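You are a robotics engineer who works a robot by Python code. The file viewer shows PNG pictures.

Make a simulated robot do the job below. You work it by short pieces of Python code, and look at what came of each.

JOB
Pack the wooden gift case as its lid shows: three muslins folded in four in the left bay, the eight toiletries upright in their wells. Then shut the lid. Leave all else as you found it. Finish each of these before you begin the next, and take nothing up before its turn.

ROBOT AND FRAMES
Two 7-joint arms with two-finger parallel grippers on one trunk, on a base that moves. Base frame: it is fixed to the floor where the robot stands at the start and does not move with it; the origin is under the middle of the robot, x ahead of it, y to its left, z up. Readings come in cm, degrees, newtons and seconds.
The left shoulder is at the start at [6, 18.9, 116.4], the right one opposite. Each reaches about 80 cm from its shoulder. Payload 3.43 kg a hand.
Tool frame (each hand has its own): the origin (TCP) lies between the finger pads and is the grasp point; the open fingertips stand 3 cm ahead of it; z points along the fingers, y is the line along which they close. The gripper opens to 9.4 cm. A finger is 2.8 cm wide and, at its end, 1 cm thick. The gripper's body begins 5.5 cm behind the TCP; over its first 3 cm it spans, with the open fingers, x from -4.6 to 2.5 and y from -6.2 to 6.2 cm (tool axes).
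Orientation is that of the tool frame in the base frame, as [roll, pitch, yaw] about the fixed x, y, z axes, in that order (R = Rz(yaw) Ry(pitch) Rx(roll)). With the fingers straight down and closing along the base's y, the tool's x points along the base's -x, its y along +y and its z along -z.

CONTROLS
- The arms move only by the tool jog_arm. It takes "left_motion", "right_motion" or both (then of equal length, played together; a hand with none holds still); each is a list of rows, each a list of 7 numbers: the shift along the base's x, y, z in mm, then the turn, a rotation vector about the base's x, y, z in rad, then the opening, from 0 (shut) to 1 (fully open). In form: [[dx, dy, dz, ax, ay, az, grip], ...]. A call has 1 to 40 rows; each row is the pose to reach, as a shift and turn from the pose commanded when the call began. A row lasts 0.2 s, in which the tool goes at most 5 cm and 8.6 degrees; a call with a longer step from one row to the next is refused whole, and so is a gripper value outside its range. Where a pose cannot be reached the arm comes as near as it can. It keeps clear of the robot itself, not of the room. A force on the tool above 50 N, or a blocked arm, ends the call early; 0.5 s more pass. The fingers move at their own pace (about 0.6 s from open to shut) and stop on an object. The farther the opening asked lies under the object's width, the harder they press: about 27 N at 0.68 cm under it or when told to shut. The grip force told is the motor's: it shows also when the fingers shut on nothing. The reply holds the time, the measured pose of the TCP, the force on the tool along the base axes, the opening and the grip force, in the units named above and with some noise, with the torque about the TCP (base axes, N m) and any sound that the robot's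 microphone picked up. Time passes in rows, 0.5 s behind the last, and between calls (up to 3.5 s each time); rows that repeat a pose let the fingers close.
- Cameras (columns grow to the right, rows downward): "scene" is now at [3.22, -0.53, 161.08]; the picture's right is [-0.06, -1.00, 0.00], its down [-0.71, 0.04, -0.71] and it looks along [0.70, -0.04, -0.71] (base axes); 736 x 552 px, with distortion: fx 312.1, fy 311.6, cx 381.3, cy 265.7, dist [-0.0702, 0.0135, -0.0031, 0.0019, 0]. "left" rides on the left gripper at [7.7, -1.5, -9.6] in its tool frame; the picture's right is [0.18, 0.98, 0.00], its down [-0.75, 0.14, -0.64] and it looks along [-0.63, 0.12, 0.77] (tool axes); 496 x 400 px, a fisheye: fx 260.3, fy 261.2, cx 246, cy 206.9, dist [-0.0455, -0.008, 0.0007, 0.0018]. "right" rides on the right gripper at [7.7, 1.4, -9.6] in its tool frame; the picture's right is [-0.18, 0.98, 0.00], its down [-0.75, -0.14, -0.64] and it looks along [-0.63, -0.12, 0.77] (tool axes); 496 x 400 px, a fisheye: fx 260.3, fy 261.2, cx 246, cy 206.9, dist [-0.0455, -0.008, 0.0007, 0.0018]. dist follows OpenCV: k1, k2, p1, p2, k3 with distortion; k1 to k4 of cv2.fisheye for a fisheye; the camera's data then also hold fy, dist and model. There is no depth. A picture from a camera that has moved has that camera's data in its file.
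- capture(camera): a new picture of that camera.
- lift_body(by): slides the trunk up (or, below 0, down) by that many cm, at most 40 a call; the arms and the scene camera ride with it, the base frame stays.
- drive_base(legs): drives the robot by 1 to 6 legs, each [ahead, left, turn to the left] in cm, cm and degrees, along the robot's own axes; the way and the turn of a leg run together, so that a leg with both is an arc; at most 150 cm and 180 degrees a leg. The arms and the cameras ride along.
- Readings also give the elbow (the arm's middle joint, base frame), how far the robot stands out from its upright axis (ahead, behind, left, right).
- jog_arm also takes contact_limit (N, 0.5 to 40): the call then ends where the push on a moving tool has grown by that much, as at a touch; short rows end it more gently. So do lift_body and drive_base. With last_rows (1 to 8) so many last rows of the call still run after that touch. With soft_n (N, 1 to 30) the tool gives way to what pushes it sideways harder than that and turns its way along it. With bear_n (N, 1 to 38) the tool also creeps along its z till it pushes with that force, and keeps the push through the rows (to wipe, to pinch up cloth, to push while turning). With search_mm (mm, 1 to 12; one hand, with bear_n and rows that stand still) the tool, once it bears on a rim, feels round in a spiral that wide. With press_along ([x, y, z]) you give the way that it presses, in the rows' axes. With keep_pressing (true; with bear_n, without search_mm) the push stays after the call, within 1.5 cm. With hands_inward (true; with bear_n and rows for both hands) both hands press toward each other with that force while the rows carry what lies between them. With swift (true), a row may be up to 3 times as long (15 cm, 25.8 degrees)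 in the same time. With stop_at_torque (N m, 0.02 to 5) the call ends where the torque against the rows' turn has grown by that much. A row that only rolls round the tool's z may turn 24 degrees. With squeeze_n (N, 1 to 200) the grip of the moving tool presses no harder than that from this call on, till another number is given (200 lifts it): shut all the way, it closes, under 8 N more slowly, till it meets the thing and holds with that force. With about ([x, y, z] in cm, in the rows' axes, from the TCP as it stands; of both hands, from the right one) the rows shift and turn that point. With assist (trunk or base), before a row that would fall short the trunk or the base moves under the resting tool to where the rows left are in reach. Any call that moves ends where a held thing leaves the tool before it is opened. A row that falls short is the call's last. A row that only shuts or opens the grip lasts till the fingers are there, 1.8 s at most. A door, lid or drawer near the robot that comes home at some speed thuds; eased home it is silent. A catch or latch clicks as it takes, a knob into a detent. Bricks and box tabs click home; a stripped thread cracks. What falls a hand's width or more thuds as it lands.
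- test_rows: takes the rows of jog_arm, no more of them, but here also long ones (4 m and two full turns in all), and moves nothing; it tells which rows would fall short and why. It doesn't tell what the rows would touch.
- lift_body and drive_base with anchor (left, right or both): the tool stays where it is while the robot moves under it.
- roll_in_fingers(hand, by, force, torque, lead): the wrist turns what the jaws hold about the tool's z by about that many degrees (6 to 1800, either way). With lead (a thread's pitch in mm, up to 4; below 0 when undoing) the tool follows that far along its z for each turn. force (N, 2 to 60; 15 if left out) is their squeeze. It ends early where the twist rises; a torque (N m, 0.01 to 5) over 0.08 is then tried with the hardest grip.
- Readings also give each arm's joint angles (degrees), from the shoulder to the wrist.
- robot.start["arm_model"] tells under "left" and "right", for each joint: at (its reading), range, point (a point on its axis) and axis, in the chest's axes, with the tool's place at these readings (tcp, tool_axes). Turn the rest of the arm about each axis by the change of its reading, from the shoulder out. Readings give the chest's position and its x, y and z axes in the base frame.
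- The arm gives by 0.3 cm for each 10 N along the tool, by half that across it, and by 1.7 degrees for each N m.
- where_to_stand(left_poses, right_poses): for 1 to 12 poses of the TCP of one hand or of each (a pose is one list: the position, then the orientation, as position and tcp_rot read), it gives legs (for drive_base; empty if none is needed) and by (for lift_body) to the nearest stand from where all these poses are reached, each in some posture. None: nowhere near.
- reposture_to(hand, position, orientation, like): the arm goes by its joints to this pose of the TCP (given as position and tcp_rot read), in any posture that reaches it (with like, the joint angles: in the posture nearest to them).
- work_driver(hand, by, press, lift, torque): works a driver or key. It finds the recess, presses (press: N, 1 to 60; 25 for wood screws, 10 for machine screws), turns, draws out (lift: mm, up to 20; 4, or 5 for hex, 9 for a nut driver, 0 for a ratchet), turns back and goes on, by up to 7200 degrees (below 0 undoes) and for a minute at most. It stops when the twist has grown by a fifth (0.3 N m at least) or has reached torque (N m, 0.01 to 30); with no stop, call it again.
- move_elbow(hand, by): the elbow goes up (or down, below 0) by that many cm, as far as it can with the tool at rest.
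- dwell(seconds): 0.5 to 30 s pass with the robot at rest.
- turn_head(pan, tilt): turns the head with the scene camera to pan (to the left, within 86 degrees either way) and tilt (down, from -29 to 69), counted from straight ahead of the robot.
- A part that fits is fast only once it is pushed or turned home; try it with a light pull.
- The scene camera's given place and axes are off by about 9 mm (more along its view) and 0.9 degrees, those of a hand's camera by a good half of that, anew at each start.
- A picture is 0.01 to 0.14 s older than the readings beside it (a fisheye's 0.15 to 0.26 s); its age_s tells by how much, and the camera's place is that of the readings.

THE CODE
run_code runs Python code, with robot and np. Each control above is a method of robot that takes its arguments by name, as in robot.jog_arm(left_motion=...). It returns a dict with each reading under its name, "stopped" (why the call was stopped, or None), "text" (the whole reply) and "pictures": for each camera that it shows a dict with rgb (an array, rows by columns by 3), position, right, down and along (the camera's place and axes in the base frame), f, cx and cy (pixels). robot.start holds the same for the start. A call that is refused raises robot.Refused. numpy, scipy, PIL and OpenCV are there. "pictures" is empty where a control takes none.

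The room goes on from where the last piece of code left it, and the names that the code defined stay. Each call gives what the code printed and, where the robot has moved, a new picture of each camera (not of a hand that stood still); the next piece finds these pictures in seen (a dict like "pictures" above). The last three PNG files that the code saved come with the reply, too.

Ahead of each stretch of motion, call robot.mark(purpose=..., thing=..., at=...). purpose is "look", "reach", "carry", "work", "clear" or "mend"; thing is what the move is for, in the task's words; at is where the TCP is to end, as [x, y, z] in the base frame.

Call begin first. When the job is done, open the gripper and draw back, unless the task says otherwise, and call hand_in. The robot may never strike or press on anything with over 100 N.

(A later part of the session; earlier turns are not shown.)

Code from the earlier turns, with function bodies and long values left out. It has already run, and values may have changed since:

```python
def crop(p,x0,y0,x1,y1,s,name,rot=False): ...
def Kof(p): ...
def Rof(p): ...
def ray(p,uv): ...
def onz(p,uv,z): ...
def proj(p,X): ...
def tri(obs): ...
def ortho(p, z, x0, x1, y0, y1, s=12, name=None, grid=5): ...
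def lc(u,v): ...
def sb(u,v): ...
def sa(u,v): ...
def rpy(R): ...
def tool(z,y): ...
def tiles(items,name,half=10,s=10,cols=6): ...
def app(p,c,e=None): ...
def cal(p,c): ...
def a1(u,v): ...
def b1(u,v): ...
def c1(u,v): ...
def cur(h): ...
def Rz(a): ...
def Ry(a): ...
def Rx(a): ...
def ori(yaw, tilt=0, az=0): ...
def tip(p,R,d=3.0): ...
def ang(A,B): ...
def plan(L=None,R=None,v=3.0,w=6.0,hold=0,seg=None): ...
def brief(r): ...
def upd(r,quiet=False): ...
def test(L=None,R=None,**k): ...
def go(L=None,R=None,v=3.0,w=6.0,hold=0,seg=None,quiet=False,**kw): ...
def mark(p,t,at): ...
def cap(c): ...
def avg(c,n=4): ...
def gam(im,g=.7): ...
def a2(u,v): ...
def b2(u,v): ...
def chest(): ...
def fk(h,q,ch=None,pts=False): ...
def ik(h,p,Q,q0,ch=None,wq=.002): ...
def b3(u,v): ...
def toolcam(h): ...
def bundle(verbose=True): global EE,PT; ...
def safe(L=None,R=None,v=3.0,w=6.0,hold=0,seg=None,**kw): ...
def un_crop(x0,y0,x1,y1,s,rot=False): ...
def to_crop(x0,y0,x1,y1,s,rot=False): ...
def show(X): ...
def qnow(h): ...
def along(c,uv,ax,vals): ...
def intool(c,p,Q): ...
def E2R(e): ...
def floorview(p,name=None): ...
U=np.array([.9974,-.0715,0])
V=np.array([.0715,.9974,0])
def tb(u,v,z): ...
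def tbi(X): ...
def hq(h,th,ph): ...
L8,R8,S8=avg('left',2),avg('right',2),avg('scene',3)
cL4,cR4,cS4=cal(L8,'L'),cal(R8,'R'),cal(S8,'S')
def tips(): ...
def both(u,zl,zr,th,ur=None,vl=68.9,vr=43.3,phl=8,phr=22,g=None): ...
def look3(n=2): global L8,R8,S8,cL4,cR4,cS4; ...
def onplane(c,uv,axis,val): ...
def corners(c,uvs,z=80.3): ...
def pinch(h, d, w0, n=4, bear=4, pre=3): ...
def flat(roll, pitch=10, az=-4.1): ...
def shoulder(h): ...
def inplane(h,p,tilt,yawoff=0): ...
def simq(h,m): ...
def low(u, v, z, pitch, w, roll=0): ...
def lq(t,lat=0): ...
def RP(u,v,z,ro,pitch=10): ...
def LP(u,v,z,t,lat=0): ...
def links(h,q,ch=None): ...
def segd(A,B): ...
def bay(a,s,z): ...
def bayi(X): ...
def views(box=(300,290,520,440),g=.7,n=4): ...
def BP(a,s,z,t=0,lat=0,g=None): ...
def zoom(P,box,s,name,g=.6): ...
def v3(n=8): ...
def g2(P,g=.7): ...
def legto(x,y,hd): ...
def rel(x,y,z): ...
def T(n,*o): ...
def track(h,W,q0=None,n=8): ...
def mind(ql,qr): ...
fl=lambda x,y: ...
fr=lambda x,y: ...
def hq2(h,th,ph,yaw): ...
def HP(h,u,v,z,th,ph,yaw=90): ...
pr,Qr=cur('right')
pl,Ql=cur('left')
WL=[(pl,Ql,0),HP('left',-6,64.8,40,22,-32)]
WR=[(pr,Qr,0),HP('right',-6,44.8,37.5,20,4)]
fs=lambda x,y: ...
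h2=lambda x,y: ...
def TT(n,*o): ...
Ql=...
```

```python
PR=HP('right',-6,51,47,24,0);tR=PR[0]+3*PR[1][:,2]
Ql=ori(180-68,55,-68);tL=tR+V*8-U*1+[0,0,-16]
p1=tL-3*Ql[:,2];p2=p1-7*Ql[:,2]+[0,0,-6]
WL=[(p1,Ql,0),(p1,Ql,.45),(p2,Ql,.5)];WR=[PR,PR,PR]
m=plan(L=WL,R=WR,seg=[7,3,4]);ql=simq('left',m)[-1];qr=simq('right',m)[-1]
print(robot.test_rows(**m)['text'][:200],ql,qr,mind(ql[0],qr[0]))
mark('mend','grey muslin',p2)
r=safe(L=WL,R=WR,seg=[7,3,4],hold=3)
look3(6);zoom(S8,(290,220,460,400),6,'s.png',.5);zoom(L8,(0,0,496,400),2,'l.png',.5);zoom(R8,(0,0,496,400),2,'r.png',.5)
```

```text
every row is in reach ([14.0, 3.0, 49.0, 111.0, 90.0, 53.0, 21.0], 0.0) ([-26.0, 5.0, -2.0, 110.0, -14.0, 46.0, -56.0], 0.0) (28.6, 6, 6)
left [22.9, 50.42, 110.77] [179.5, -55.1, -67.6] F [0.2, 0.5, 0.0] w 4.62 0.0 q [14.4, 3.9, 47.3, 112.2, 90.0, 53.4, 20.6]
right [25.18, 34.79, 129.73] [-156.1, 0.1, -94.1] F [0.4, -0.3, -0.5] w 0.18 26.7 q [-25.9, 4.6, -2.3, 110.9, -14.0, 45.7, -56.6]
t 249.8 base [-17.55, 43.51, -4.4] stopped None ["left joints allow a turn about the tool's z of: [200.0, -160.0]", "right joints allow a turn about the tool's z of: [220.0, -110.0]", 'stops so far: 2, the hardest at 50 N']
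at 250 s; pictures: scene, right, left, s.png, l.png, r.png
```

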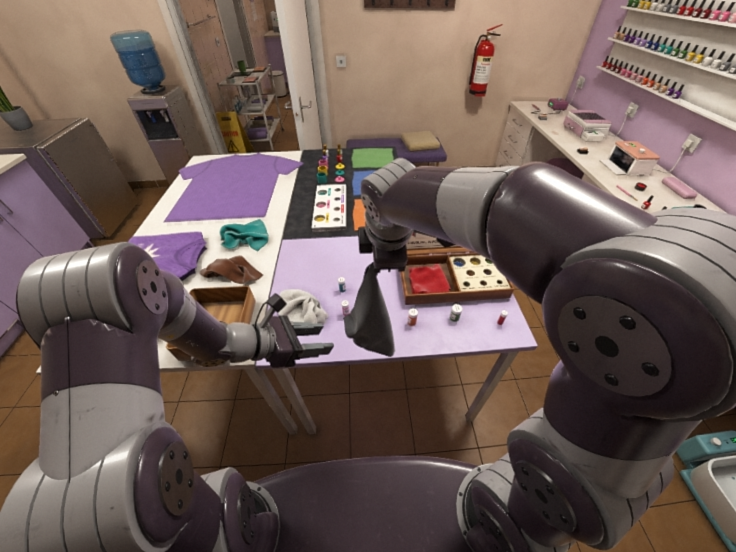

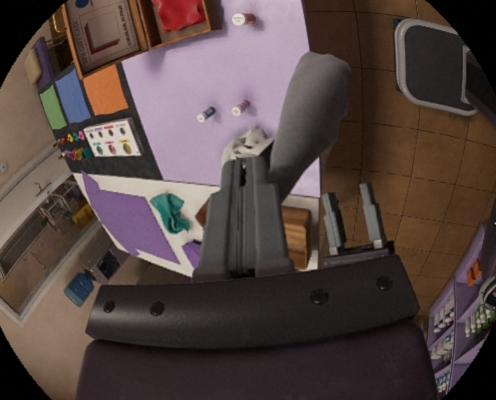

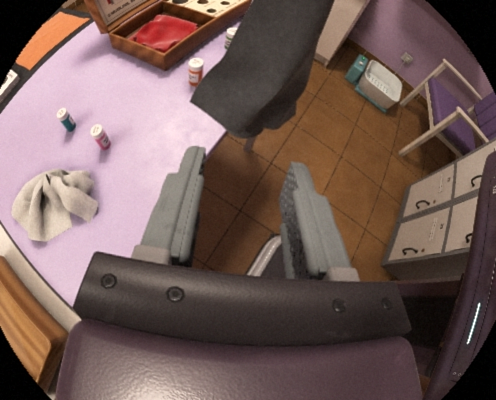

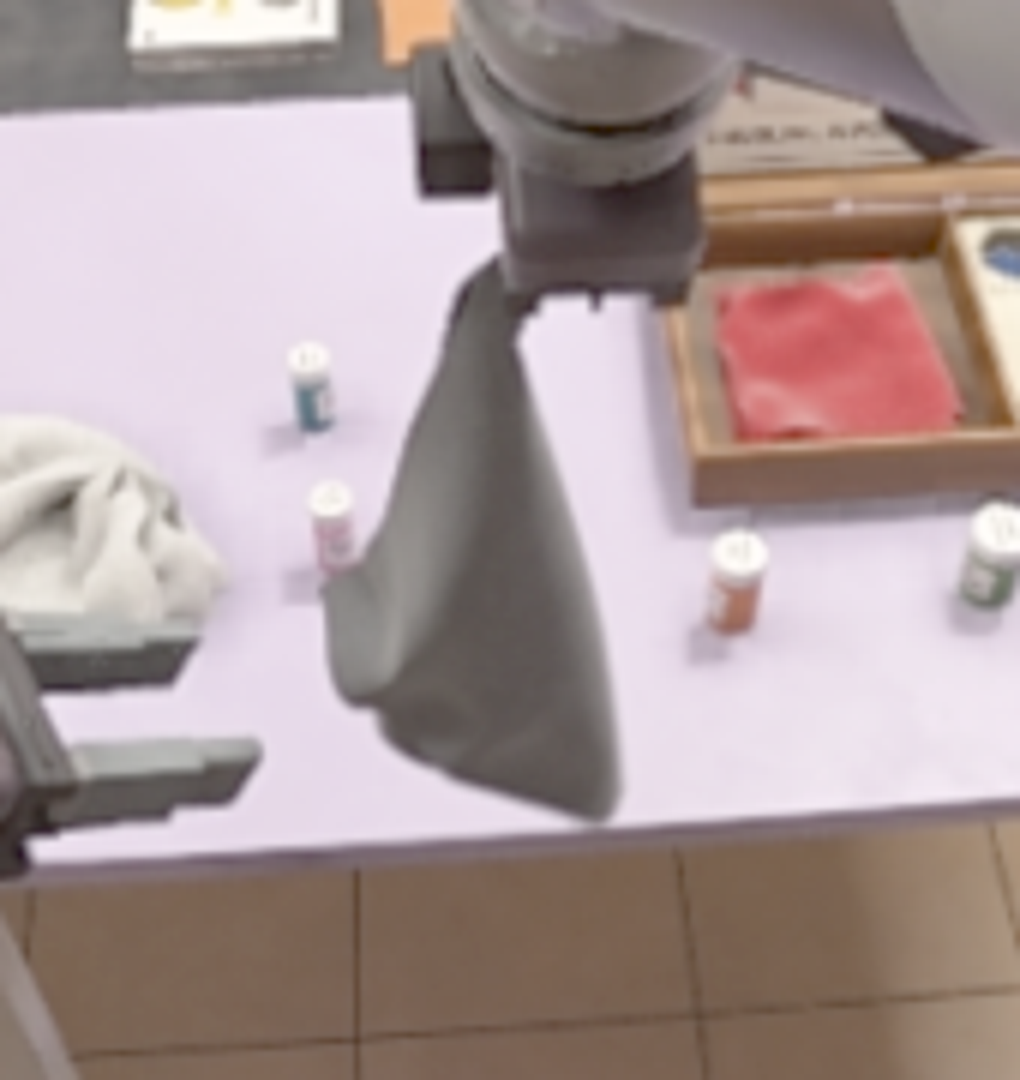

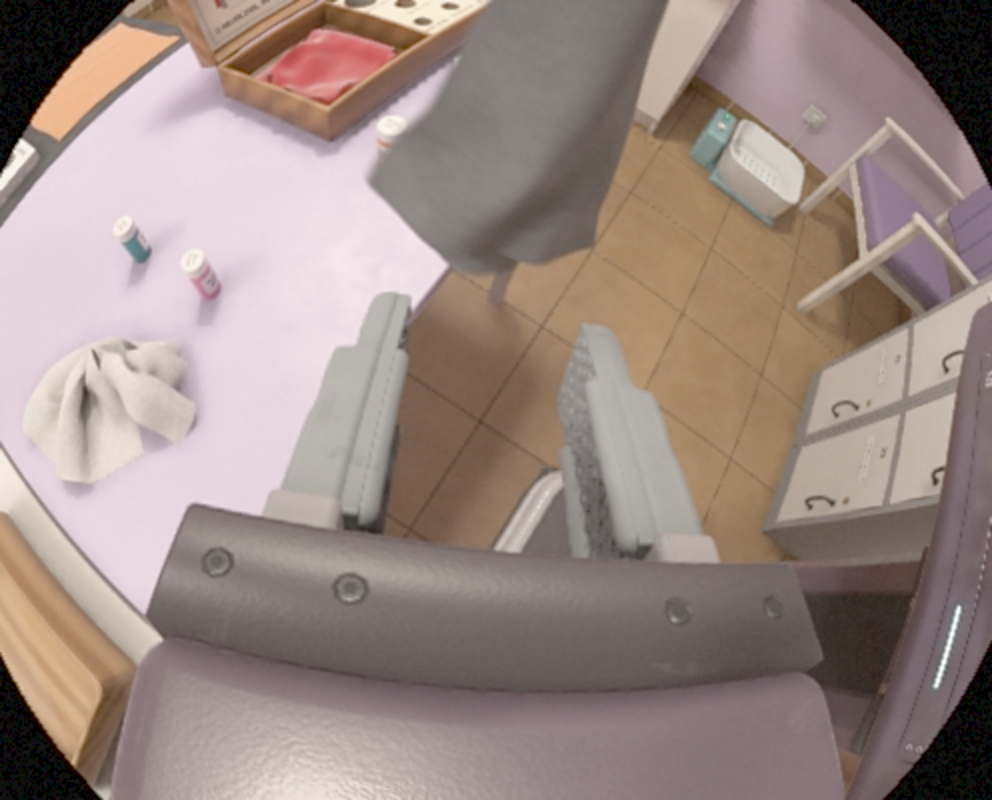

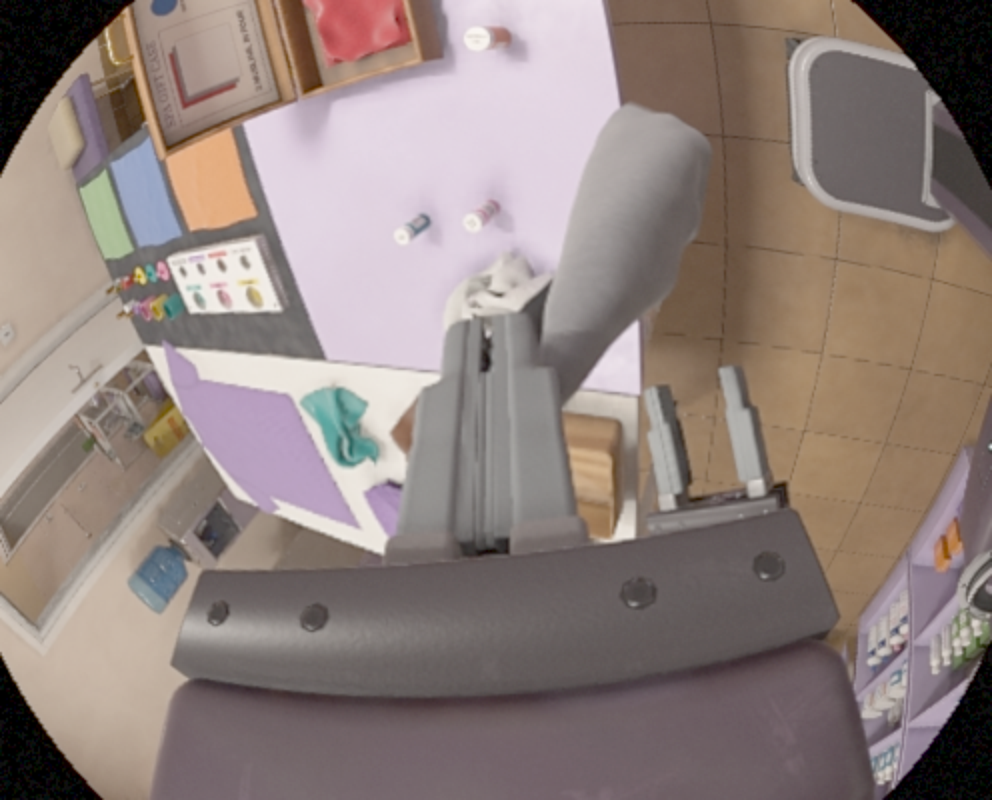

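```python
fs=lambda x,y:np.array([290+x/6,220+y/6])
A=cur('right')[0]+3*cur('right')[1][:,2];print(A)
D=T('corner',(cL4,h2(370,182)),(cS4,fs(324,583)))
N=T('lobe',(cL4,h2(465,274)),(cS4,fs(352,700)))
T('kink',(cL4,h2(428,115)),(cS4,fs(365,555)))
print(proj(cR4,D)*2,proj(cR4,N)*2,np.degrees(np.arctan2(*(N-D)[[1,0]])))
zoom(R8,(230,100,350,220),8,'r.png',.6);zoom(S8,(330,290,380,350),16,'s.png',.5)
```

```text
[ 26.39265648  34.707875   126.98724231]
corner [ 30.6   43.59 106.91] [  4.2   8.9 -20.1] 22.4 3.9
lobe [ 26.51  43.15 103.6 ] [  0.1   8.4 -23.4] 24.9 1.6
kink [ 29.35  41.88 109.94] [  3.    7.2 -17. ] 18.7 2.7
[584.44518356 297.33090214] [648.09407946 271.42342742] -173.85976586743564
at 250 s; pictures: r.png, s.png
```

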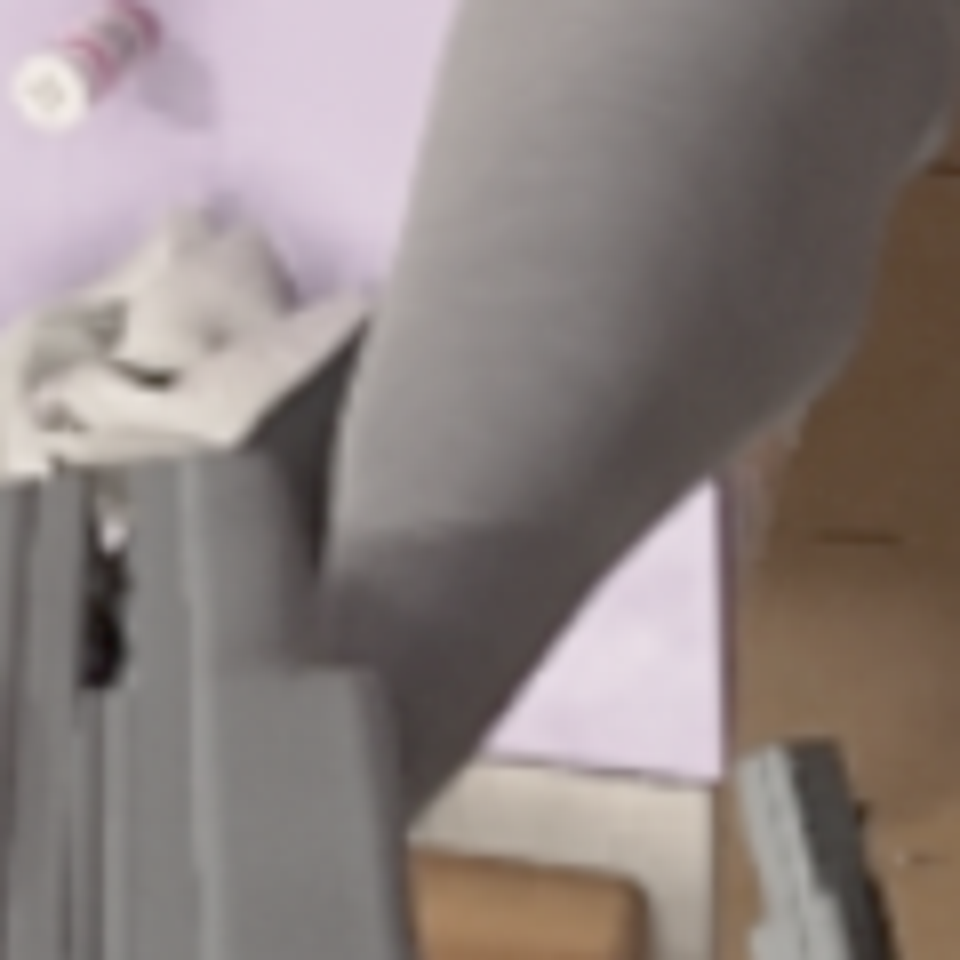

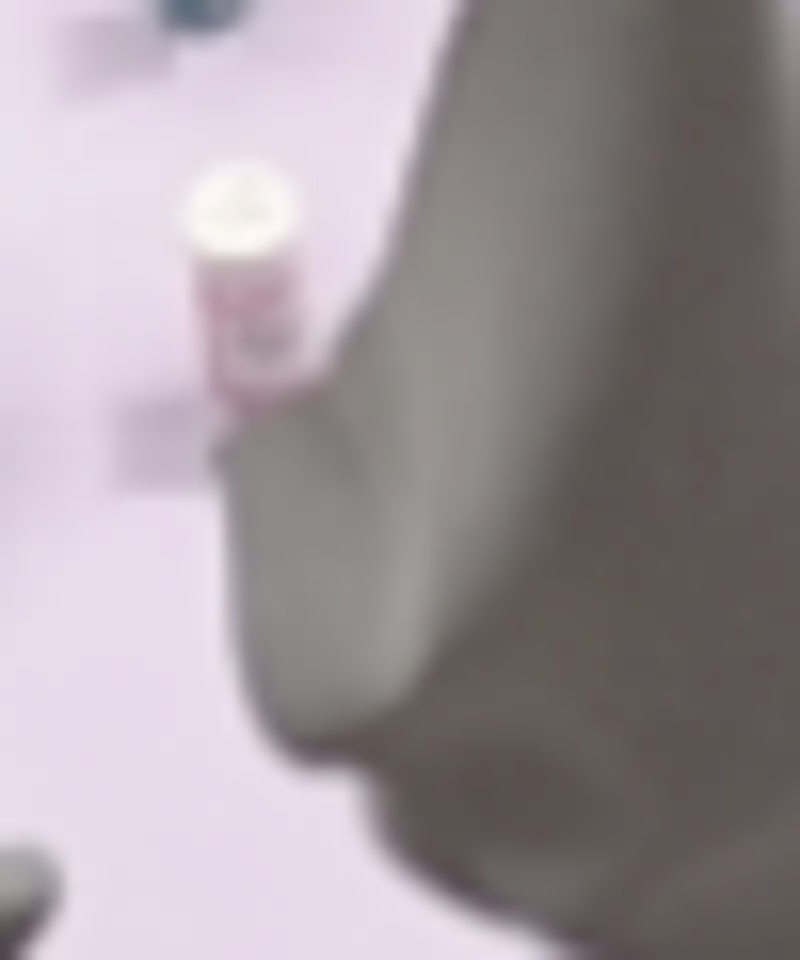

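```python
pr,Qr=cur('right');dA=D-A
for psi,pos,az in [(75,(49,-4,126),-70),(75,(46,-4,126),-70),(85,(48,-4,126),-65),(70,(48,-4,124),-72)]:
    Qn=Rz(psi)@Qr;tR=rel(*pos);An=tR+Rz(psi)@dA;Ql=ori(az+180,55,az)
    m=plan(L=[(An-10*Ql[:,2],Ql),(An,Ql)],R=[(tR-3*Qn[:,2],Qn)]*2,v=2.5);ql=simq('left',m)[-1];qr=simq('right',m)[-1]
    print(psi,pos,An.round(1),robot.test_rows(**m)['text'][:200],ql,qr,mind(ql[0],qr[0]))
```

```text
75 (49, -4, 126) [ 23.5  42.1 105.9] right hand would fall short: row 12, 13, 14, 15, 16, 17, 18 (row 12: joint 6 at its end (1 is at the shoulder); short by 0.2 cm and 6.0 degrees; another posture of the arm reaches the last pose; with  ([-3.0, 12.0, 54.0, 104.0, 109.0, 50.0, 13.0], 0.0) ([-10.0, 23.0, -12.0, 103.0, 26.0, 55.0, -168.0], 2.28) (28.5, 6, 6)
75 (46, -4, 126) [ 20.5  42.4 105.9] right hand would fall short: row 13, 14, 15, 16, 17, 18 (row 13: joint 6 at its end (1 is at the shoulder); short by 0.2 cm and 8.0 degrees; another posture of the arm reaches the last pose; with assi ([-3.0, 7.0, 57.0, 109.0, 113.0, 52.0, 9.0], 0.0) ([-10.0, 19.0, -12.0, 108.0, 26.0, 55.0, -168.0], 1.59) (28.5, 6, 6)
85 (48, -4, 126) [ 21.5  40.8 105.9] right hand would fall short: row 12, 13, 14, 15, 16, 17, 18, 19, 20 (row 12: joint 3, 6 at its end (1 is at the shoulder); short by 0.3 cm and 3.0 degrees; another posture of the arm reaches the last  ([-8.0, 7.0, 58.0, 108.0, 123.0, 50.0, 8.0], 0.0) ([-12.0, 23.0, -12.0, 104.0, 24.0, 55.0, -172.0], 4.14) (27.0, 6, 6)
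70 (48, -4, 124) [ 23.1  42.8 103.9] every row is in reach ([-1.0, 14.0, 56.0, 100.0, 107.0, 52.0, 11.0], 0.0) ([-9.0, 24.0, -12.0, 104.0, 26.0, 55.0, -164.0], 0.2) (28.7, 6, 6)
at 252 s; pictures: scene
```

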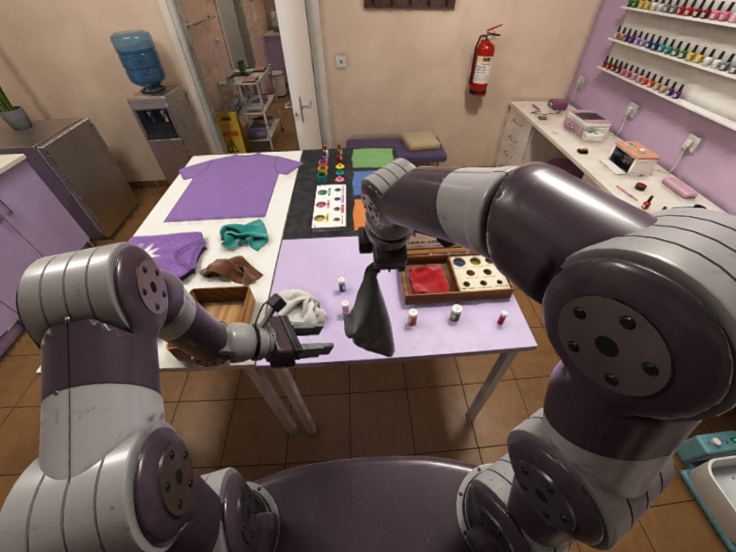

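```python
psi=70;Qn=Ry(-3)@Rz(psi)@Qr;tR=rel(48,-4,124.5);An=tR+Rz(psi)@dA;Ql=ori(180-71,55,-71)
mark('reach','grey muslin',An-9.5*Ql[:,2])
r=safe(L=[(An-9.5*Ql[:,2],Ql)],R=[(tR-3*Qn[:,2],Qn)],v=2.5,hold=4)
look3(6);zoom(S8,(300,270,420,390),8,'s.png',.5);zoom(L8,(130,0,370,260),4,'l.png',.5);zoom(R8,(230,40,400,220),5,'r.png',.5)
print((proj(cS4,An)-[300,270])*8,(proj(cL4,An)-[130,0])*4)
```

```text
left [20.62, 50.12, 109.9] [-179.8, -54.9, -71.0] F [0.3, 0.1, 0.0] w 4.62 0.0 q [14.9, 2.7, 49.5, 114.3, 89.1, 54.0, 16.3]
right [29.38, 34.67, 127.24] [-154.6, -2.4, -24.4] F [0.4, 0.2, -0.8] w 0.18 26.7 q [-9.3, 15.2, 0.0, 99.9, 26.5, 52.8, -165.3]
t 255.7 base [-17.55, 43.51, -4.4] stopped None ["left joints allow a turn about the tool's z of: [200.0, -170.0]", "right joints allow a turn about the tool's z of: [330.0, 0.0]", 'stops so far: 2, the hardest at 50 N']
[405.29616804 622.65669362] [451.36359782 519.3827417 ]
at 256 s; pictures: scene, right, left, s.png, l.png, r.png
```

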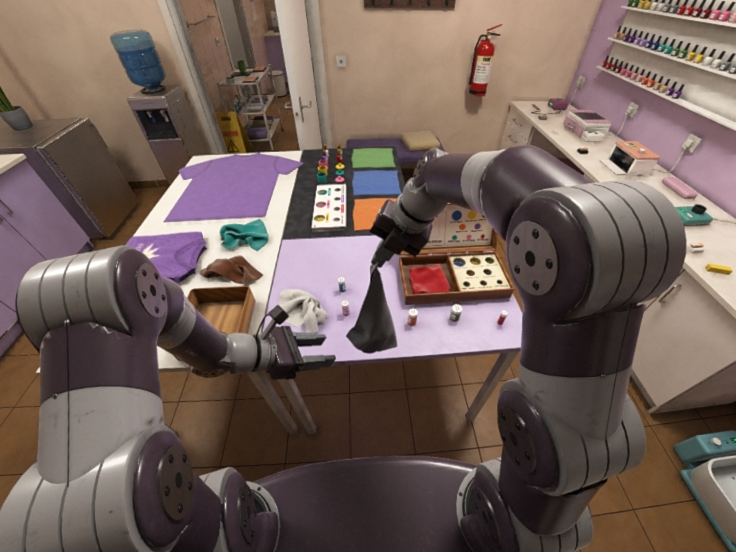

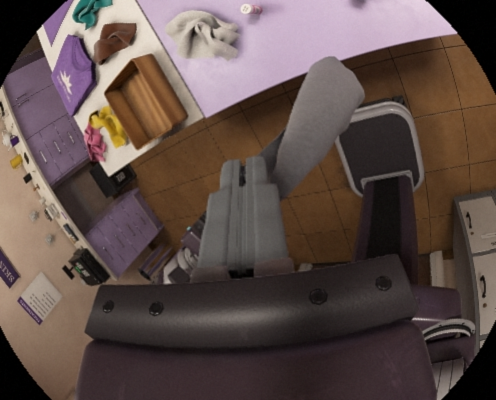

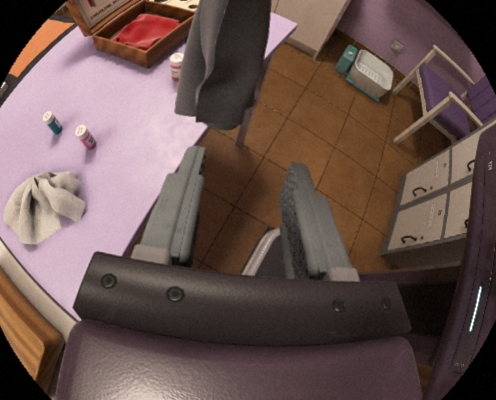

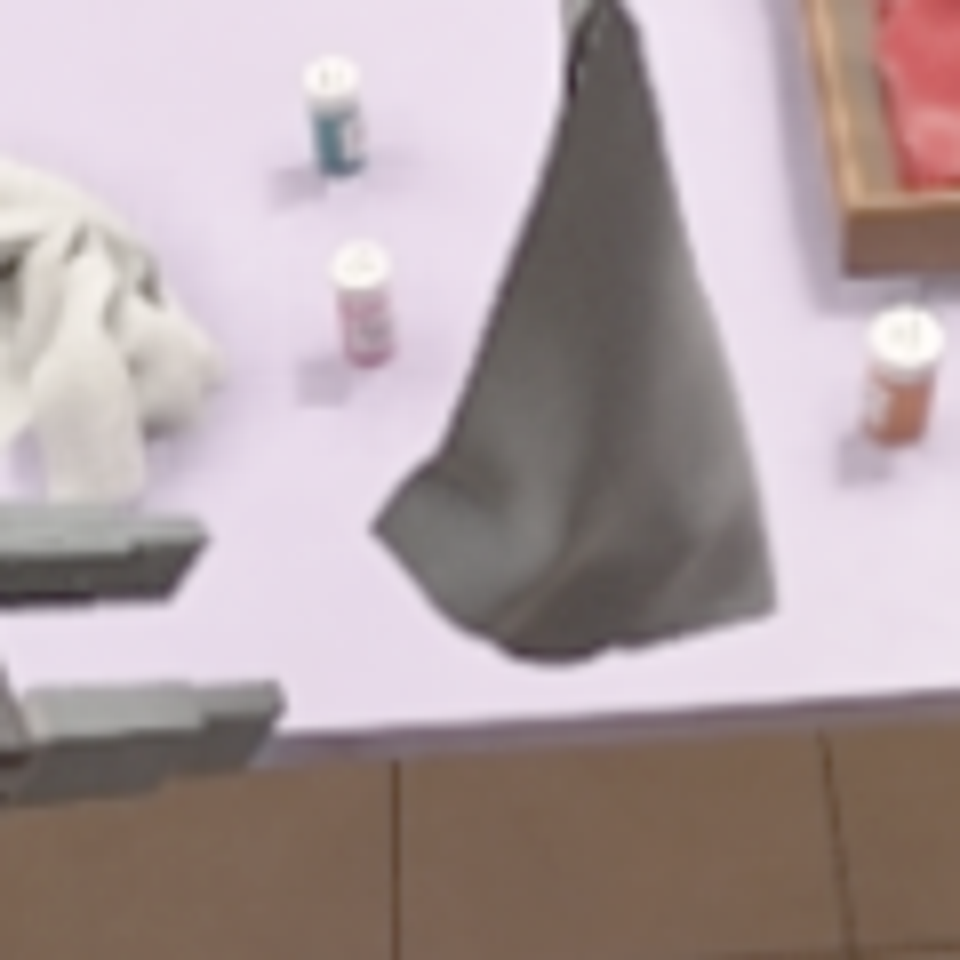

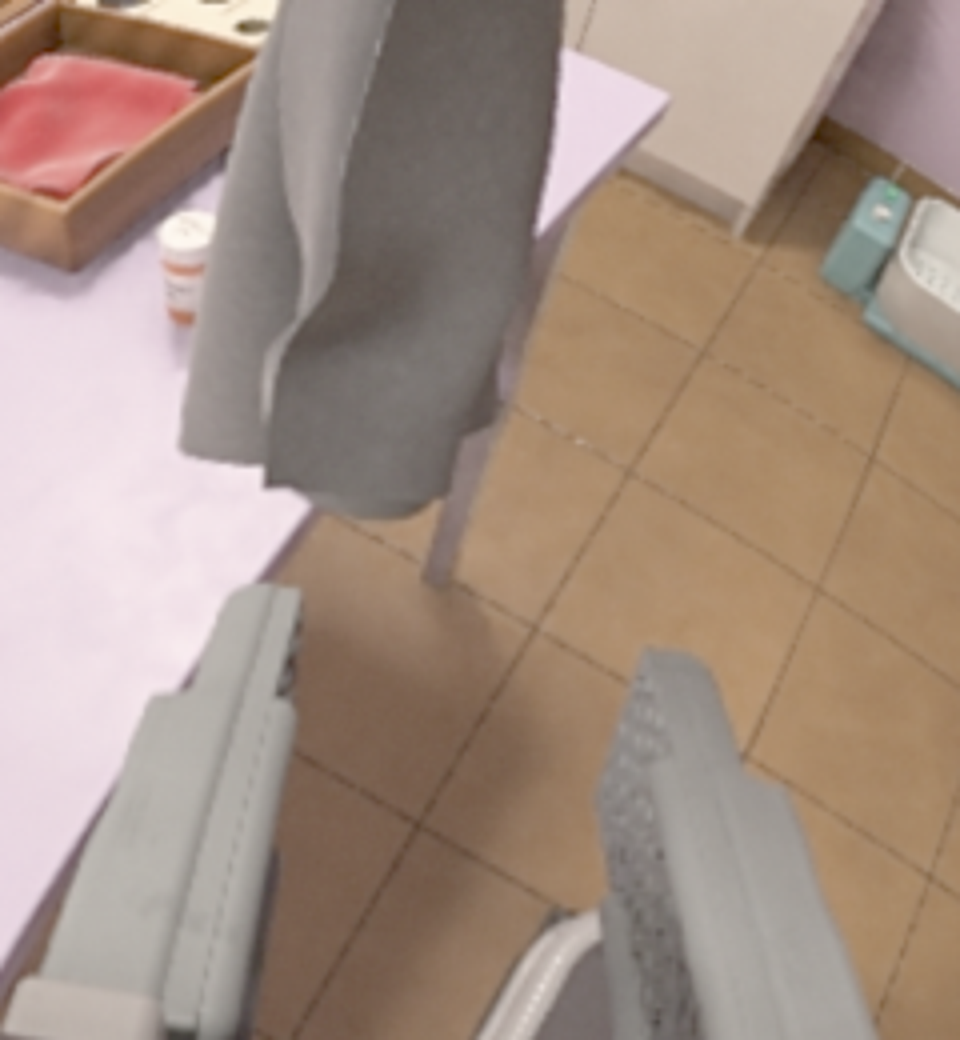

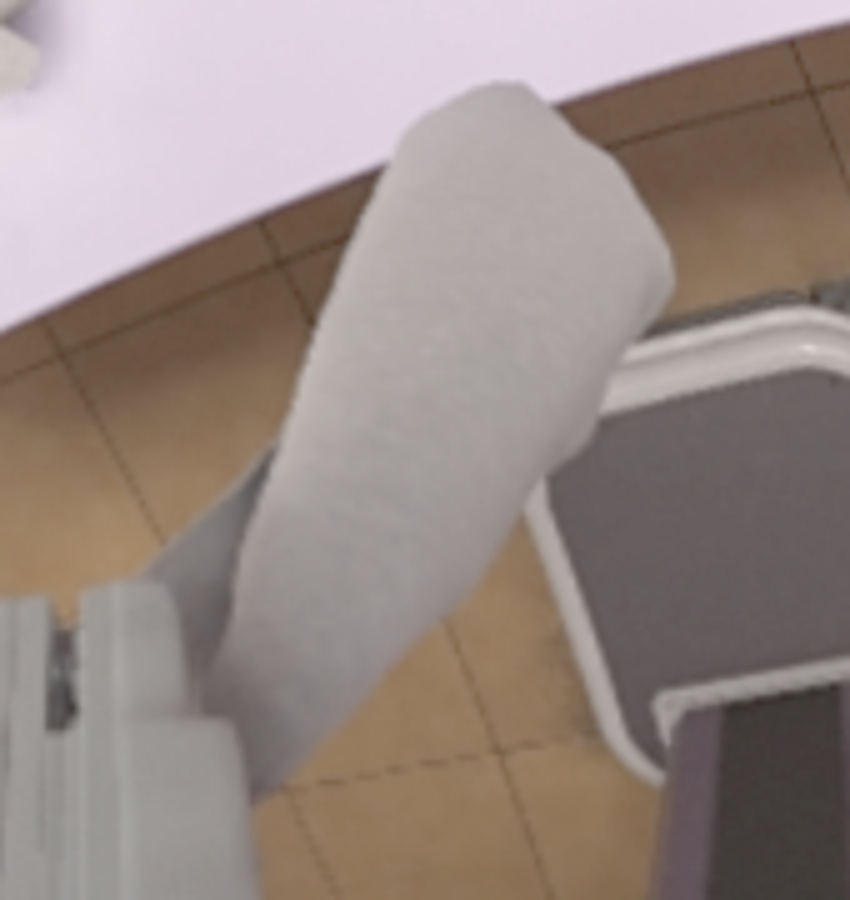

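```python
fs=lambda x,y:np.array([300+x/8,270+y/8]);fl=lambda x,y:np.array([130+x/4,y/4])
A=cur('right')[0]+3*cur('right')[1][:,2];p,Q=cur('left')
D=T('corner',(cL4,fl(267,486)),(cS4,fs(370,528)))
K=T('kink',(cL4,fl(325,285)),(cS4,fs(440,453)))
N=T('bottom',(cL4,fl(447,492)),(cS4,fs(495,640)))
for X in (D,K,N,A): print((Q.T@(X-p)).round(1))
```

```text
corner [ 26.79  43.6  103.87] [ -3.2   7.8 -20.7] 22.3 0.3
kink [ 26.83  41.27 107.58] [ -3.2   5.5 -17. ] 18.1 1.6
bottom [ 23.94  40.26 101.3 ] [ -6.1   4.5 -23.2] 24.4 0.1
[-0.2 -3.7 10.2]
[ 4.1 -3.   9.8]
[-1.1  0.1 13.5]
[21.5 -4.2  5.2]
at 256 s; pictures: none, as the robot has not moved
```

```python
tipT=p+Q@np.array([1.0,-2.2,12.7]);Q2=Rz(-8)@Q
W=[(tipT-7.5*Q2[:,2],Rz(-3)@Q,.55),(tipT-3*Q2[:,2],Q2,.52)]
m=plan(L=W,v=2);t=robot.test_rows(**m)['text'];print(t,simq('left',m)[-1])
if 'every row' not in t: Q2=Q;W=[(tipT-7.5*Q[:,2],Q,.55),(tipT-3*Q[:,2],Q,.52)]
mark('reach','grey muslin',W[-1][0])
r=safe(L=W,v=2)
look3(6);zoom(S8,(300,290,400,370),10,'s.png',.5);zoom(L8,(150,40,350,260),4,'l.png',.5)
```

```text
every row is in reach ([1.0, 20.0, 48.0, 95.0, 93.0, 52.0, 20.0], 0.0)
left [25.76, 42.92, 105.14] [179.9, -55.0, -78.9] F [0.1, 0.5, 0.1] w 4.92 0.0 q [0.9, 20.0, 48.1, 96.0, 93.1, 52.6, 19.5]
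right [29.35, 34.69, 127.15] [-154.6, -2.4, -24.4] F [0.1, 0.6, -0.4] w 0.18 26.8 q [-9.4, 15.1, 0.1, 100.1, 26.6, 52.6, -165.3]
t 257.6 base [-17.55, 43.51, -4.4] stopped None ["left joints allow a turn about the tool's z of: [210.0, -160.0]", 'stops so far: 2, the hardest at 50 N']
at 258 s; pictures: scene, left, s.png, l.png
```

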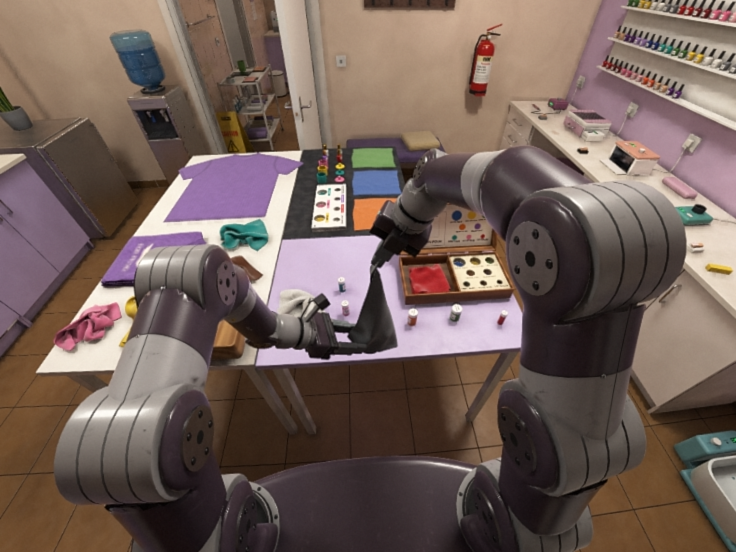

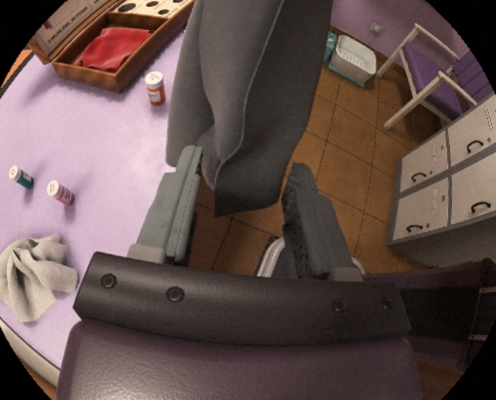

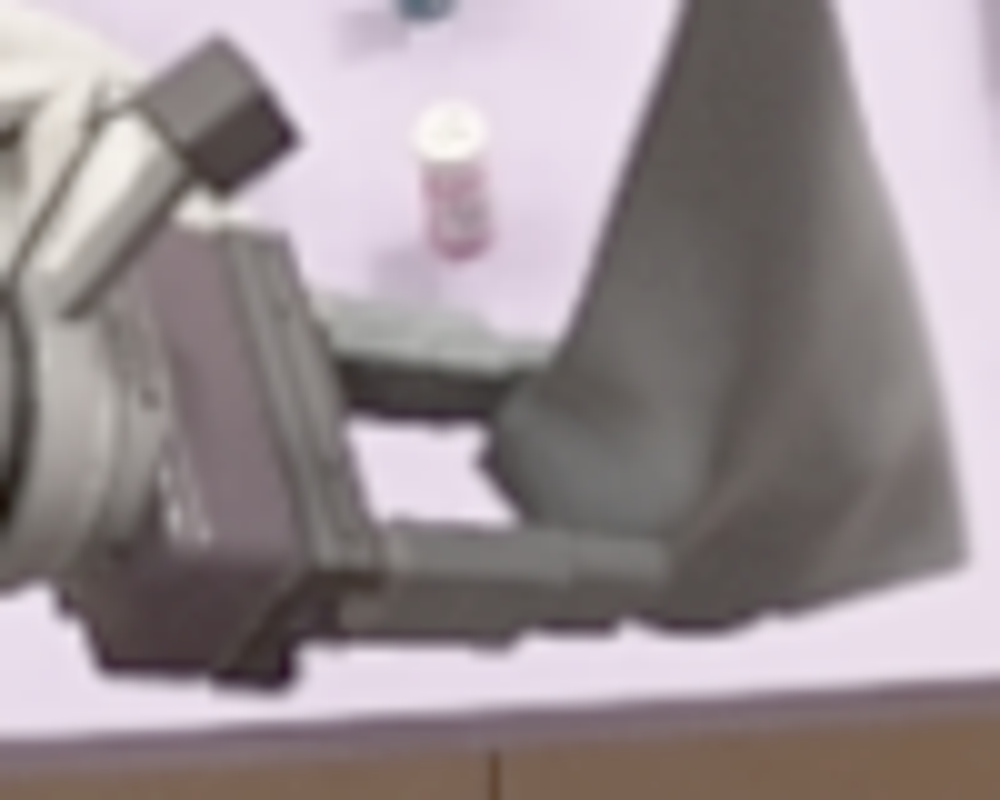

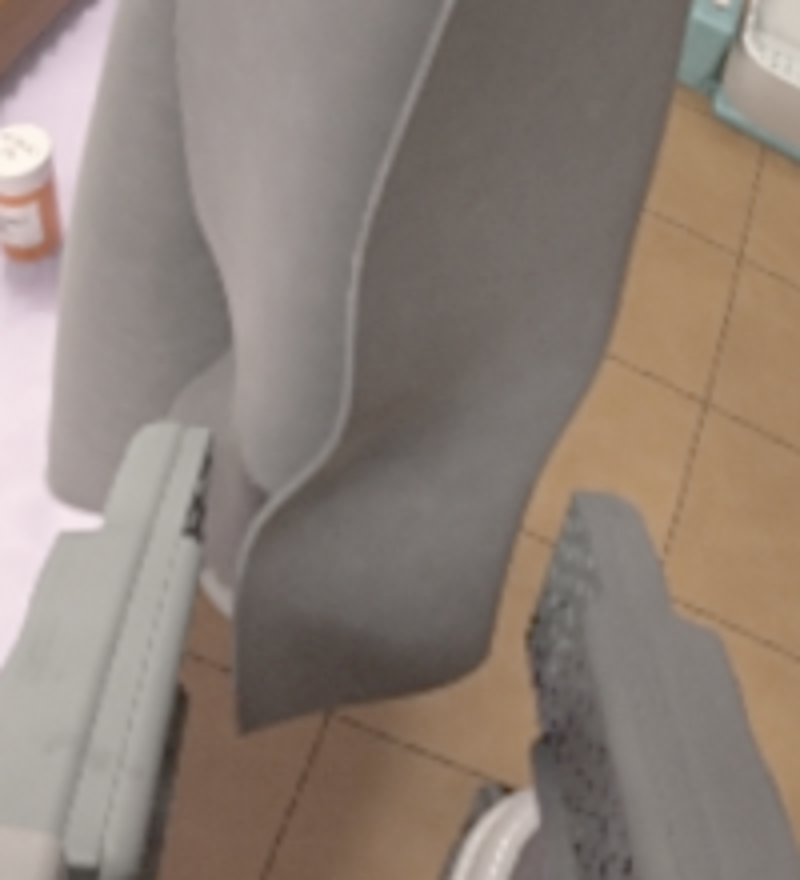

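```python
pr,Qr=cur('right');pl,Ql=cur('left')
WL=[(pl,Ql,0),HP('left',-6,68,37.5,22,-10)];WR=[(pr,Qr,0),HP('right',-6,44.5,37.5,20,4)]
mark('carry','grey muslin',WL[-1][0])
r=safe(L=WL,R=WR,seg=[5,13],hold=3)
look3(6);zoom(S8,(270,230,470,410),5,'s.png',.5);zoom(L8,(0,0,496,400),2,'l.png',.5);zoom(R8,(0,0,496,400),2,'r.png',.5)
```

```text
left [26.64, 52.24, 120.24] [-157.8, -9.3, -97.9] F [-0.1, 0.2, -0.3] w 0.18 24.3 q [-5.5, 3.4, 7.9, 122.3, 18.9, 24.8, 78.1]
right [24.95, 28.08, 120.34] [-160.1, 3.5, -92.5] F [0.5, 0.1, -0.4] w 0.18 26.6 q [-10.9, 5.2, 6.8, 119.7, 0.3, 28.1, -80.7]
t 268.3 base [-17.55, 43.51, -4.4] stopped None ["left joints allow a turn about the tool's z of: [250.0, -90.0]", "right joints allow a turn about the tool's z of: [250.0, -90.0]", 'stops so far: 2, the hardest at 50 N']
at 269 s; pictures: scene, right, left, s.png, l.png, r.png
```

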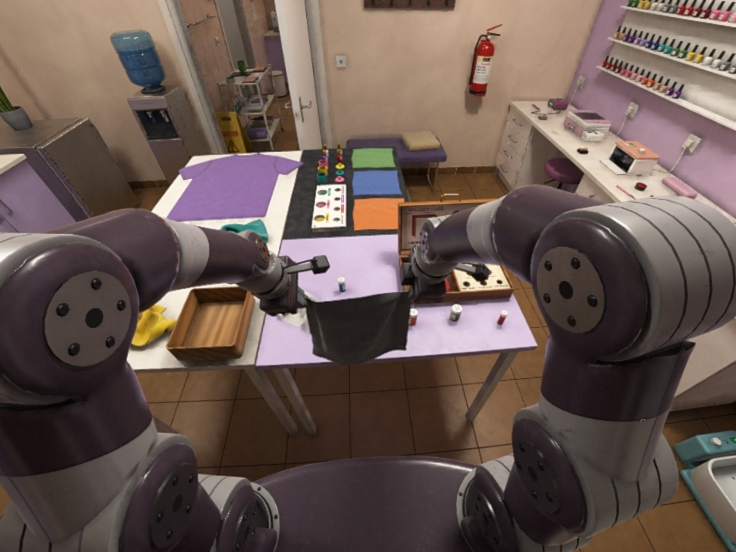

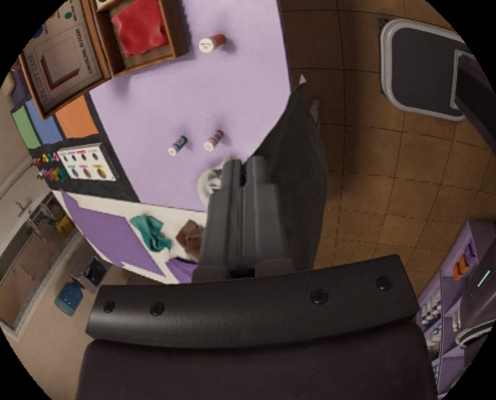

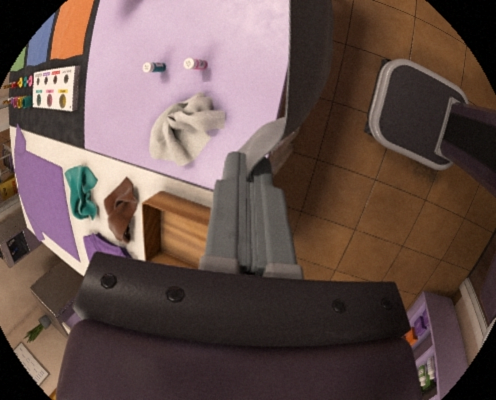

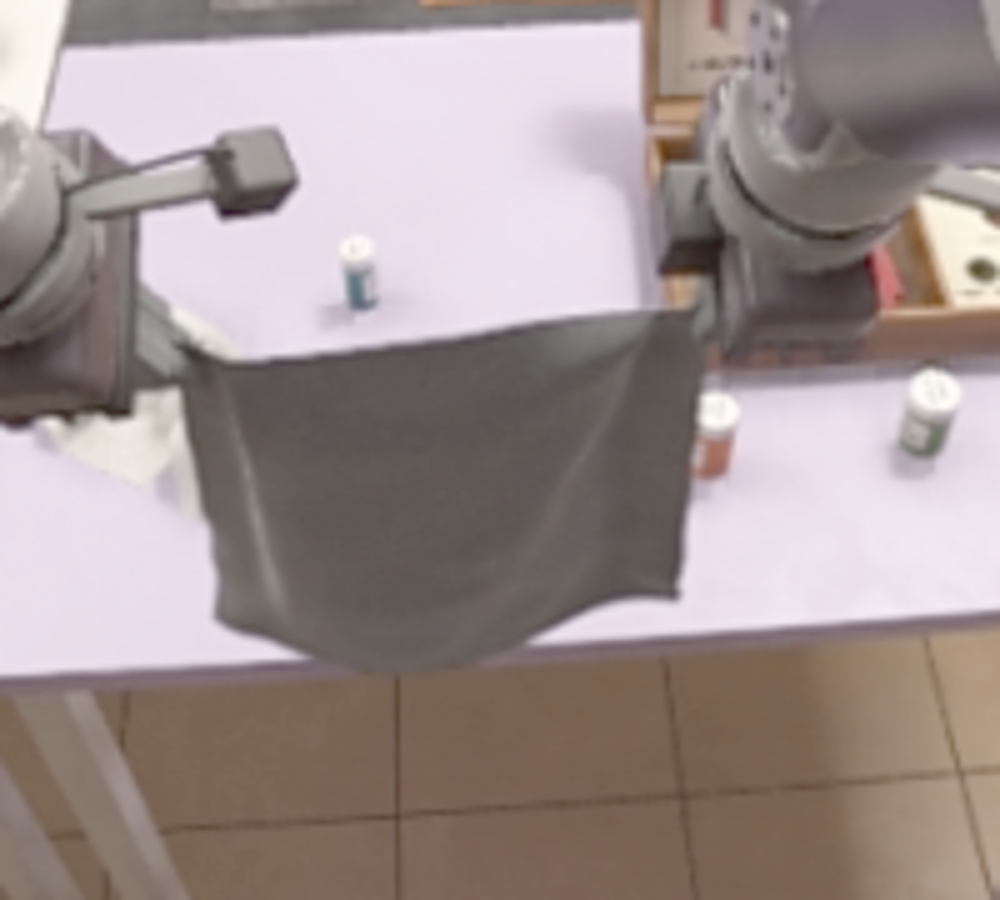

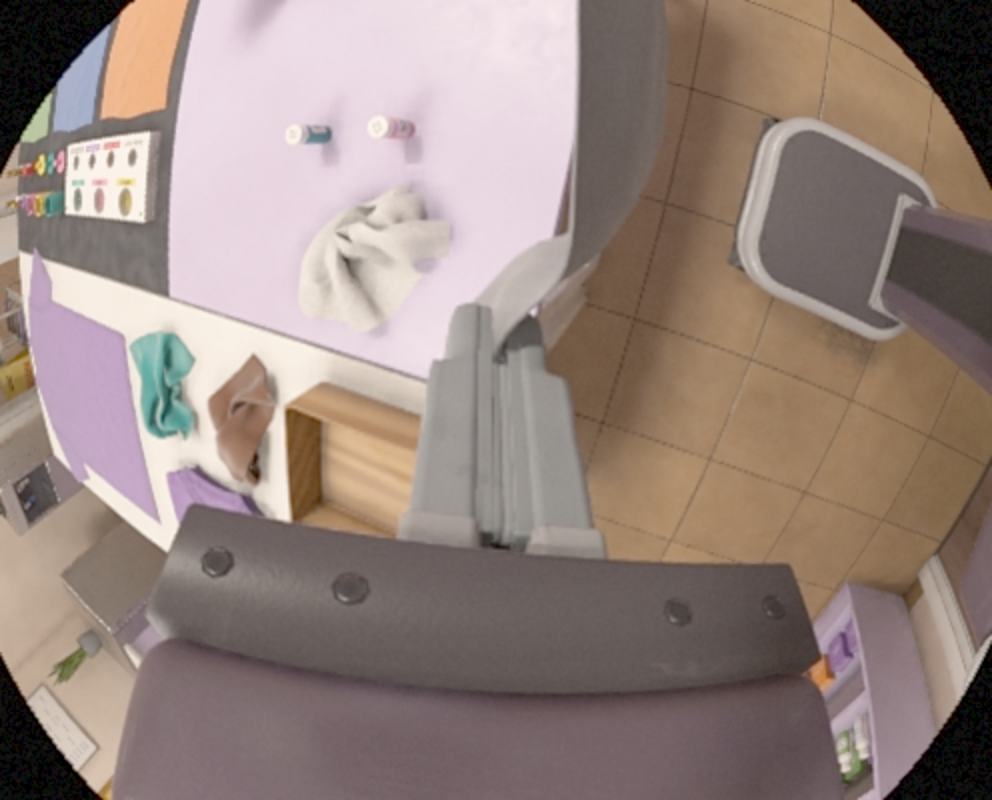

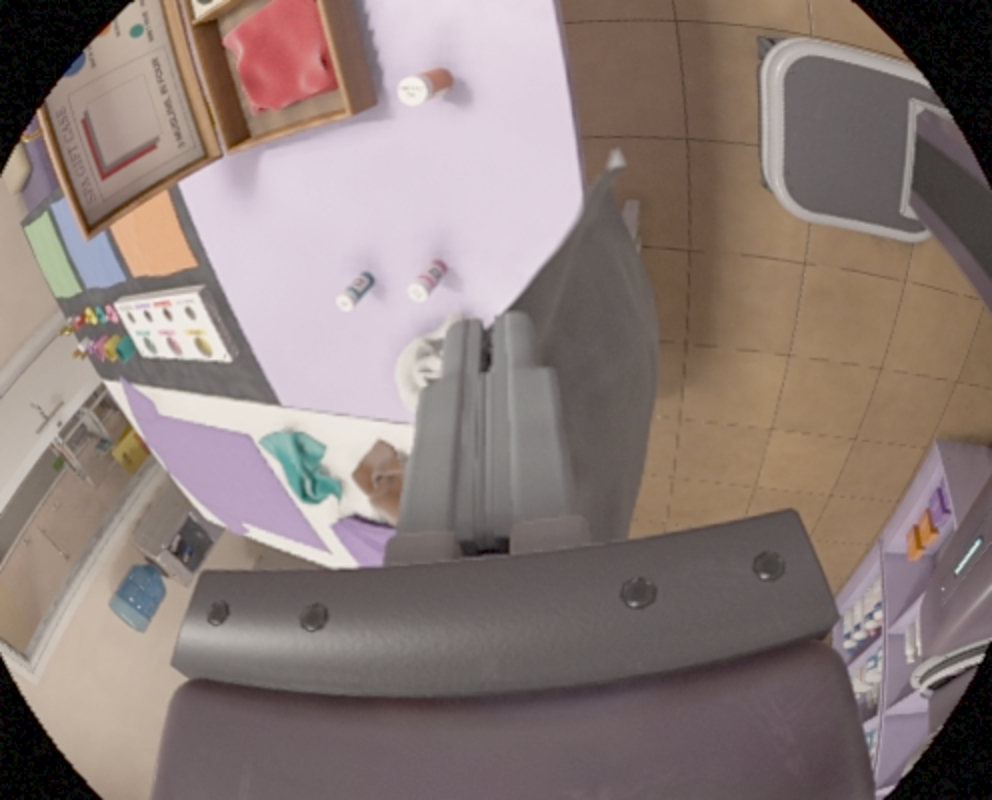

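```python
fs=lambda x,y:np.array([270+x/5,230+y/5])
TT('hem R',(cS4,fs(680,597)),(cR4,h2(616,151)));print(onplane(cS4,fs(217,617),'u',-6),onplane(cS4,fs(680,597),'u',-6))
VL,VR=68.2,44.1
def both2(u,z,th=22,g=None,dzl=0,dul=0): return HP('left',u+dul,VL,z+dzl,th,-10)+(g,),HP('right',u,VR,z,th,4)+(g,)
def run2(pts,purpose,thing,**kw):
    W=[both2(*p) for p in pts];mark(purpose,thing,W[-1][1][0])
    return safe(L=[w[0] for w in W],R=[w[1] for w in W],**kw)
mark('work','grey muslin',cur('right')[0]-[0,0,18])
r=upd(robot.lift_body(by=-18),True);tips()
r=run2([(2,19.5,24),(9,18,27),(13.5,15,29)],'work','grey muslin',v=1.7)
look3(6);zoom(S8,(270,210,470,390),5,'s.png',.6);zoom(L8,(0,0,496,400),2,'l.png',.6);zoom(R8,(0,0,496,400),2,'r.png',.6)
```

```text
hem R [-6.7 44.9 15.8] 1.0
[-6.  69.  15.9] [-6.  44.8 14.9]
left tip [-6.  68.1 19.5]
right tip [-6.  44.6 19.6]
left [45.7, 51.02, 97.5] [-150.8, -8.6, -99.1] F [0.2, 0.1, -0.4] w 0.18 24.1 q [-3.2, 35.7, 6.2, 85.1, 19.8, 24.9, 74.8]
right [43.93, 26.24, 97.58] [-150.9, 3.5, -92.0] F [0.3, 0.1, -0.1] w 0.18 26.8 q [-6.6, 37.0, 3.8, 85.7, 2.4, 24.1, -86.9]
t 275.0 base [-17.55, 43.51, -4.4] stopped None ["left joints allow a turn about the tool's z of: [250.0, -90.0]", "right joints allow a turn about the tool's z of: [260.0, -80.0]", 'stops so far: 2, the hardest at 50 N']
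at 275 s; pictures: scene, right, left, s.png, l.png, r.png
```

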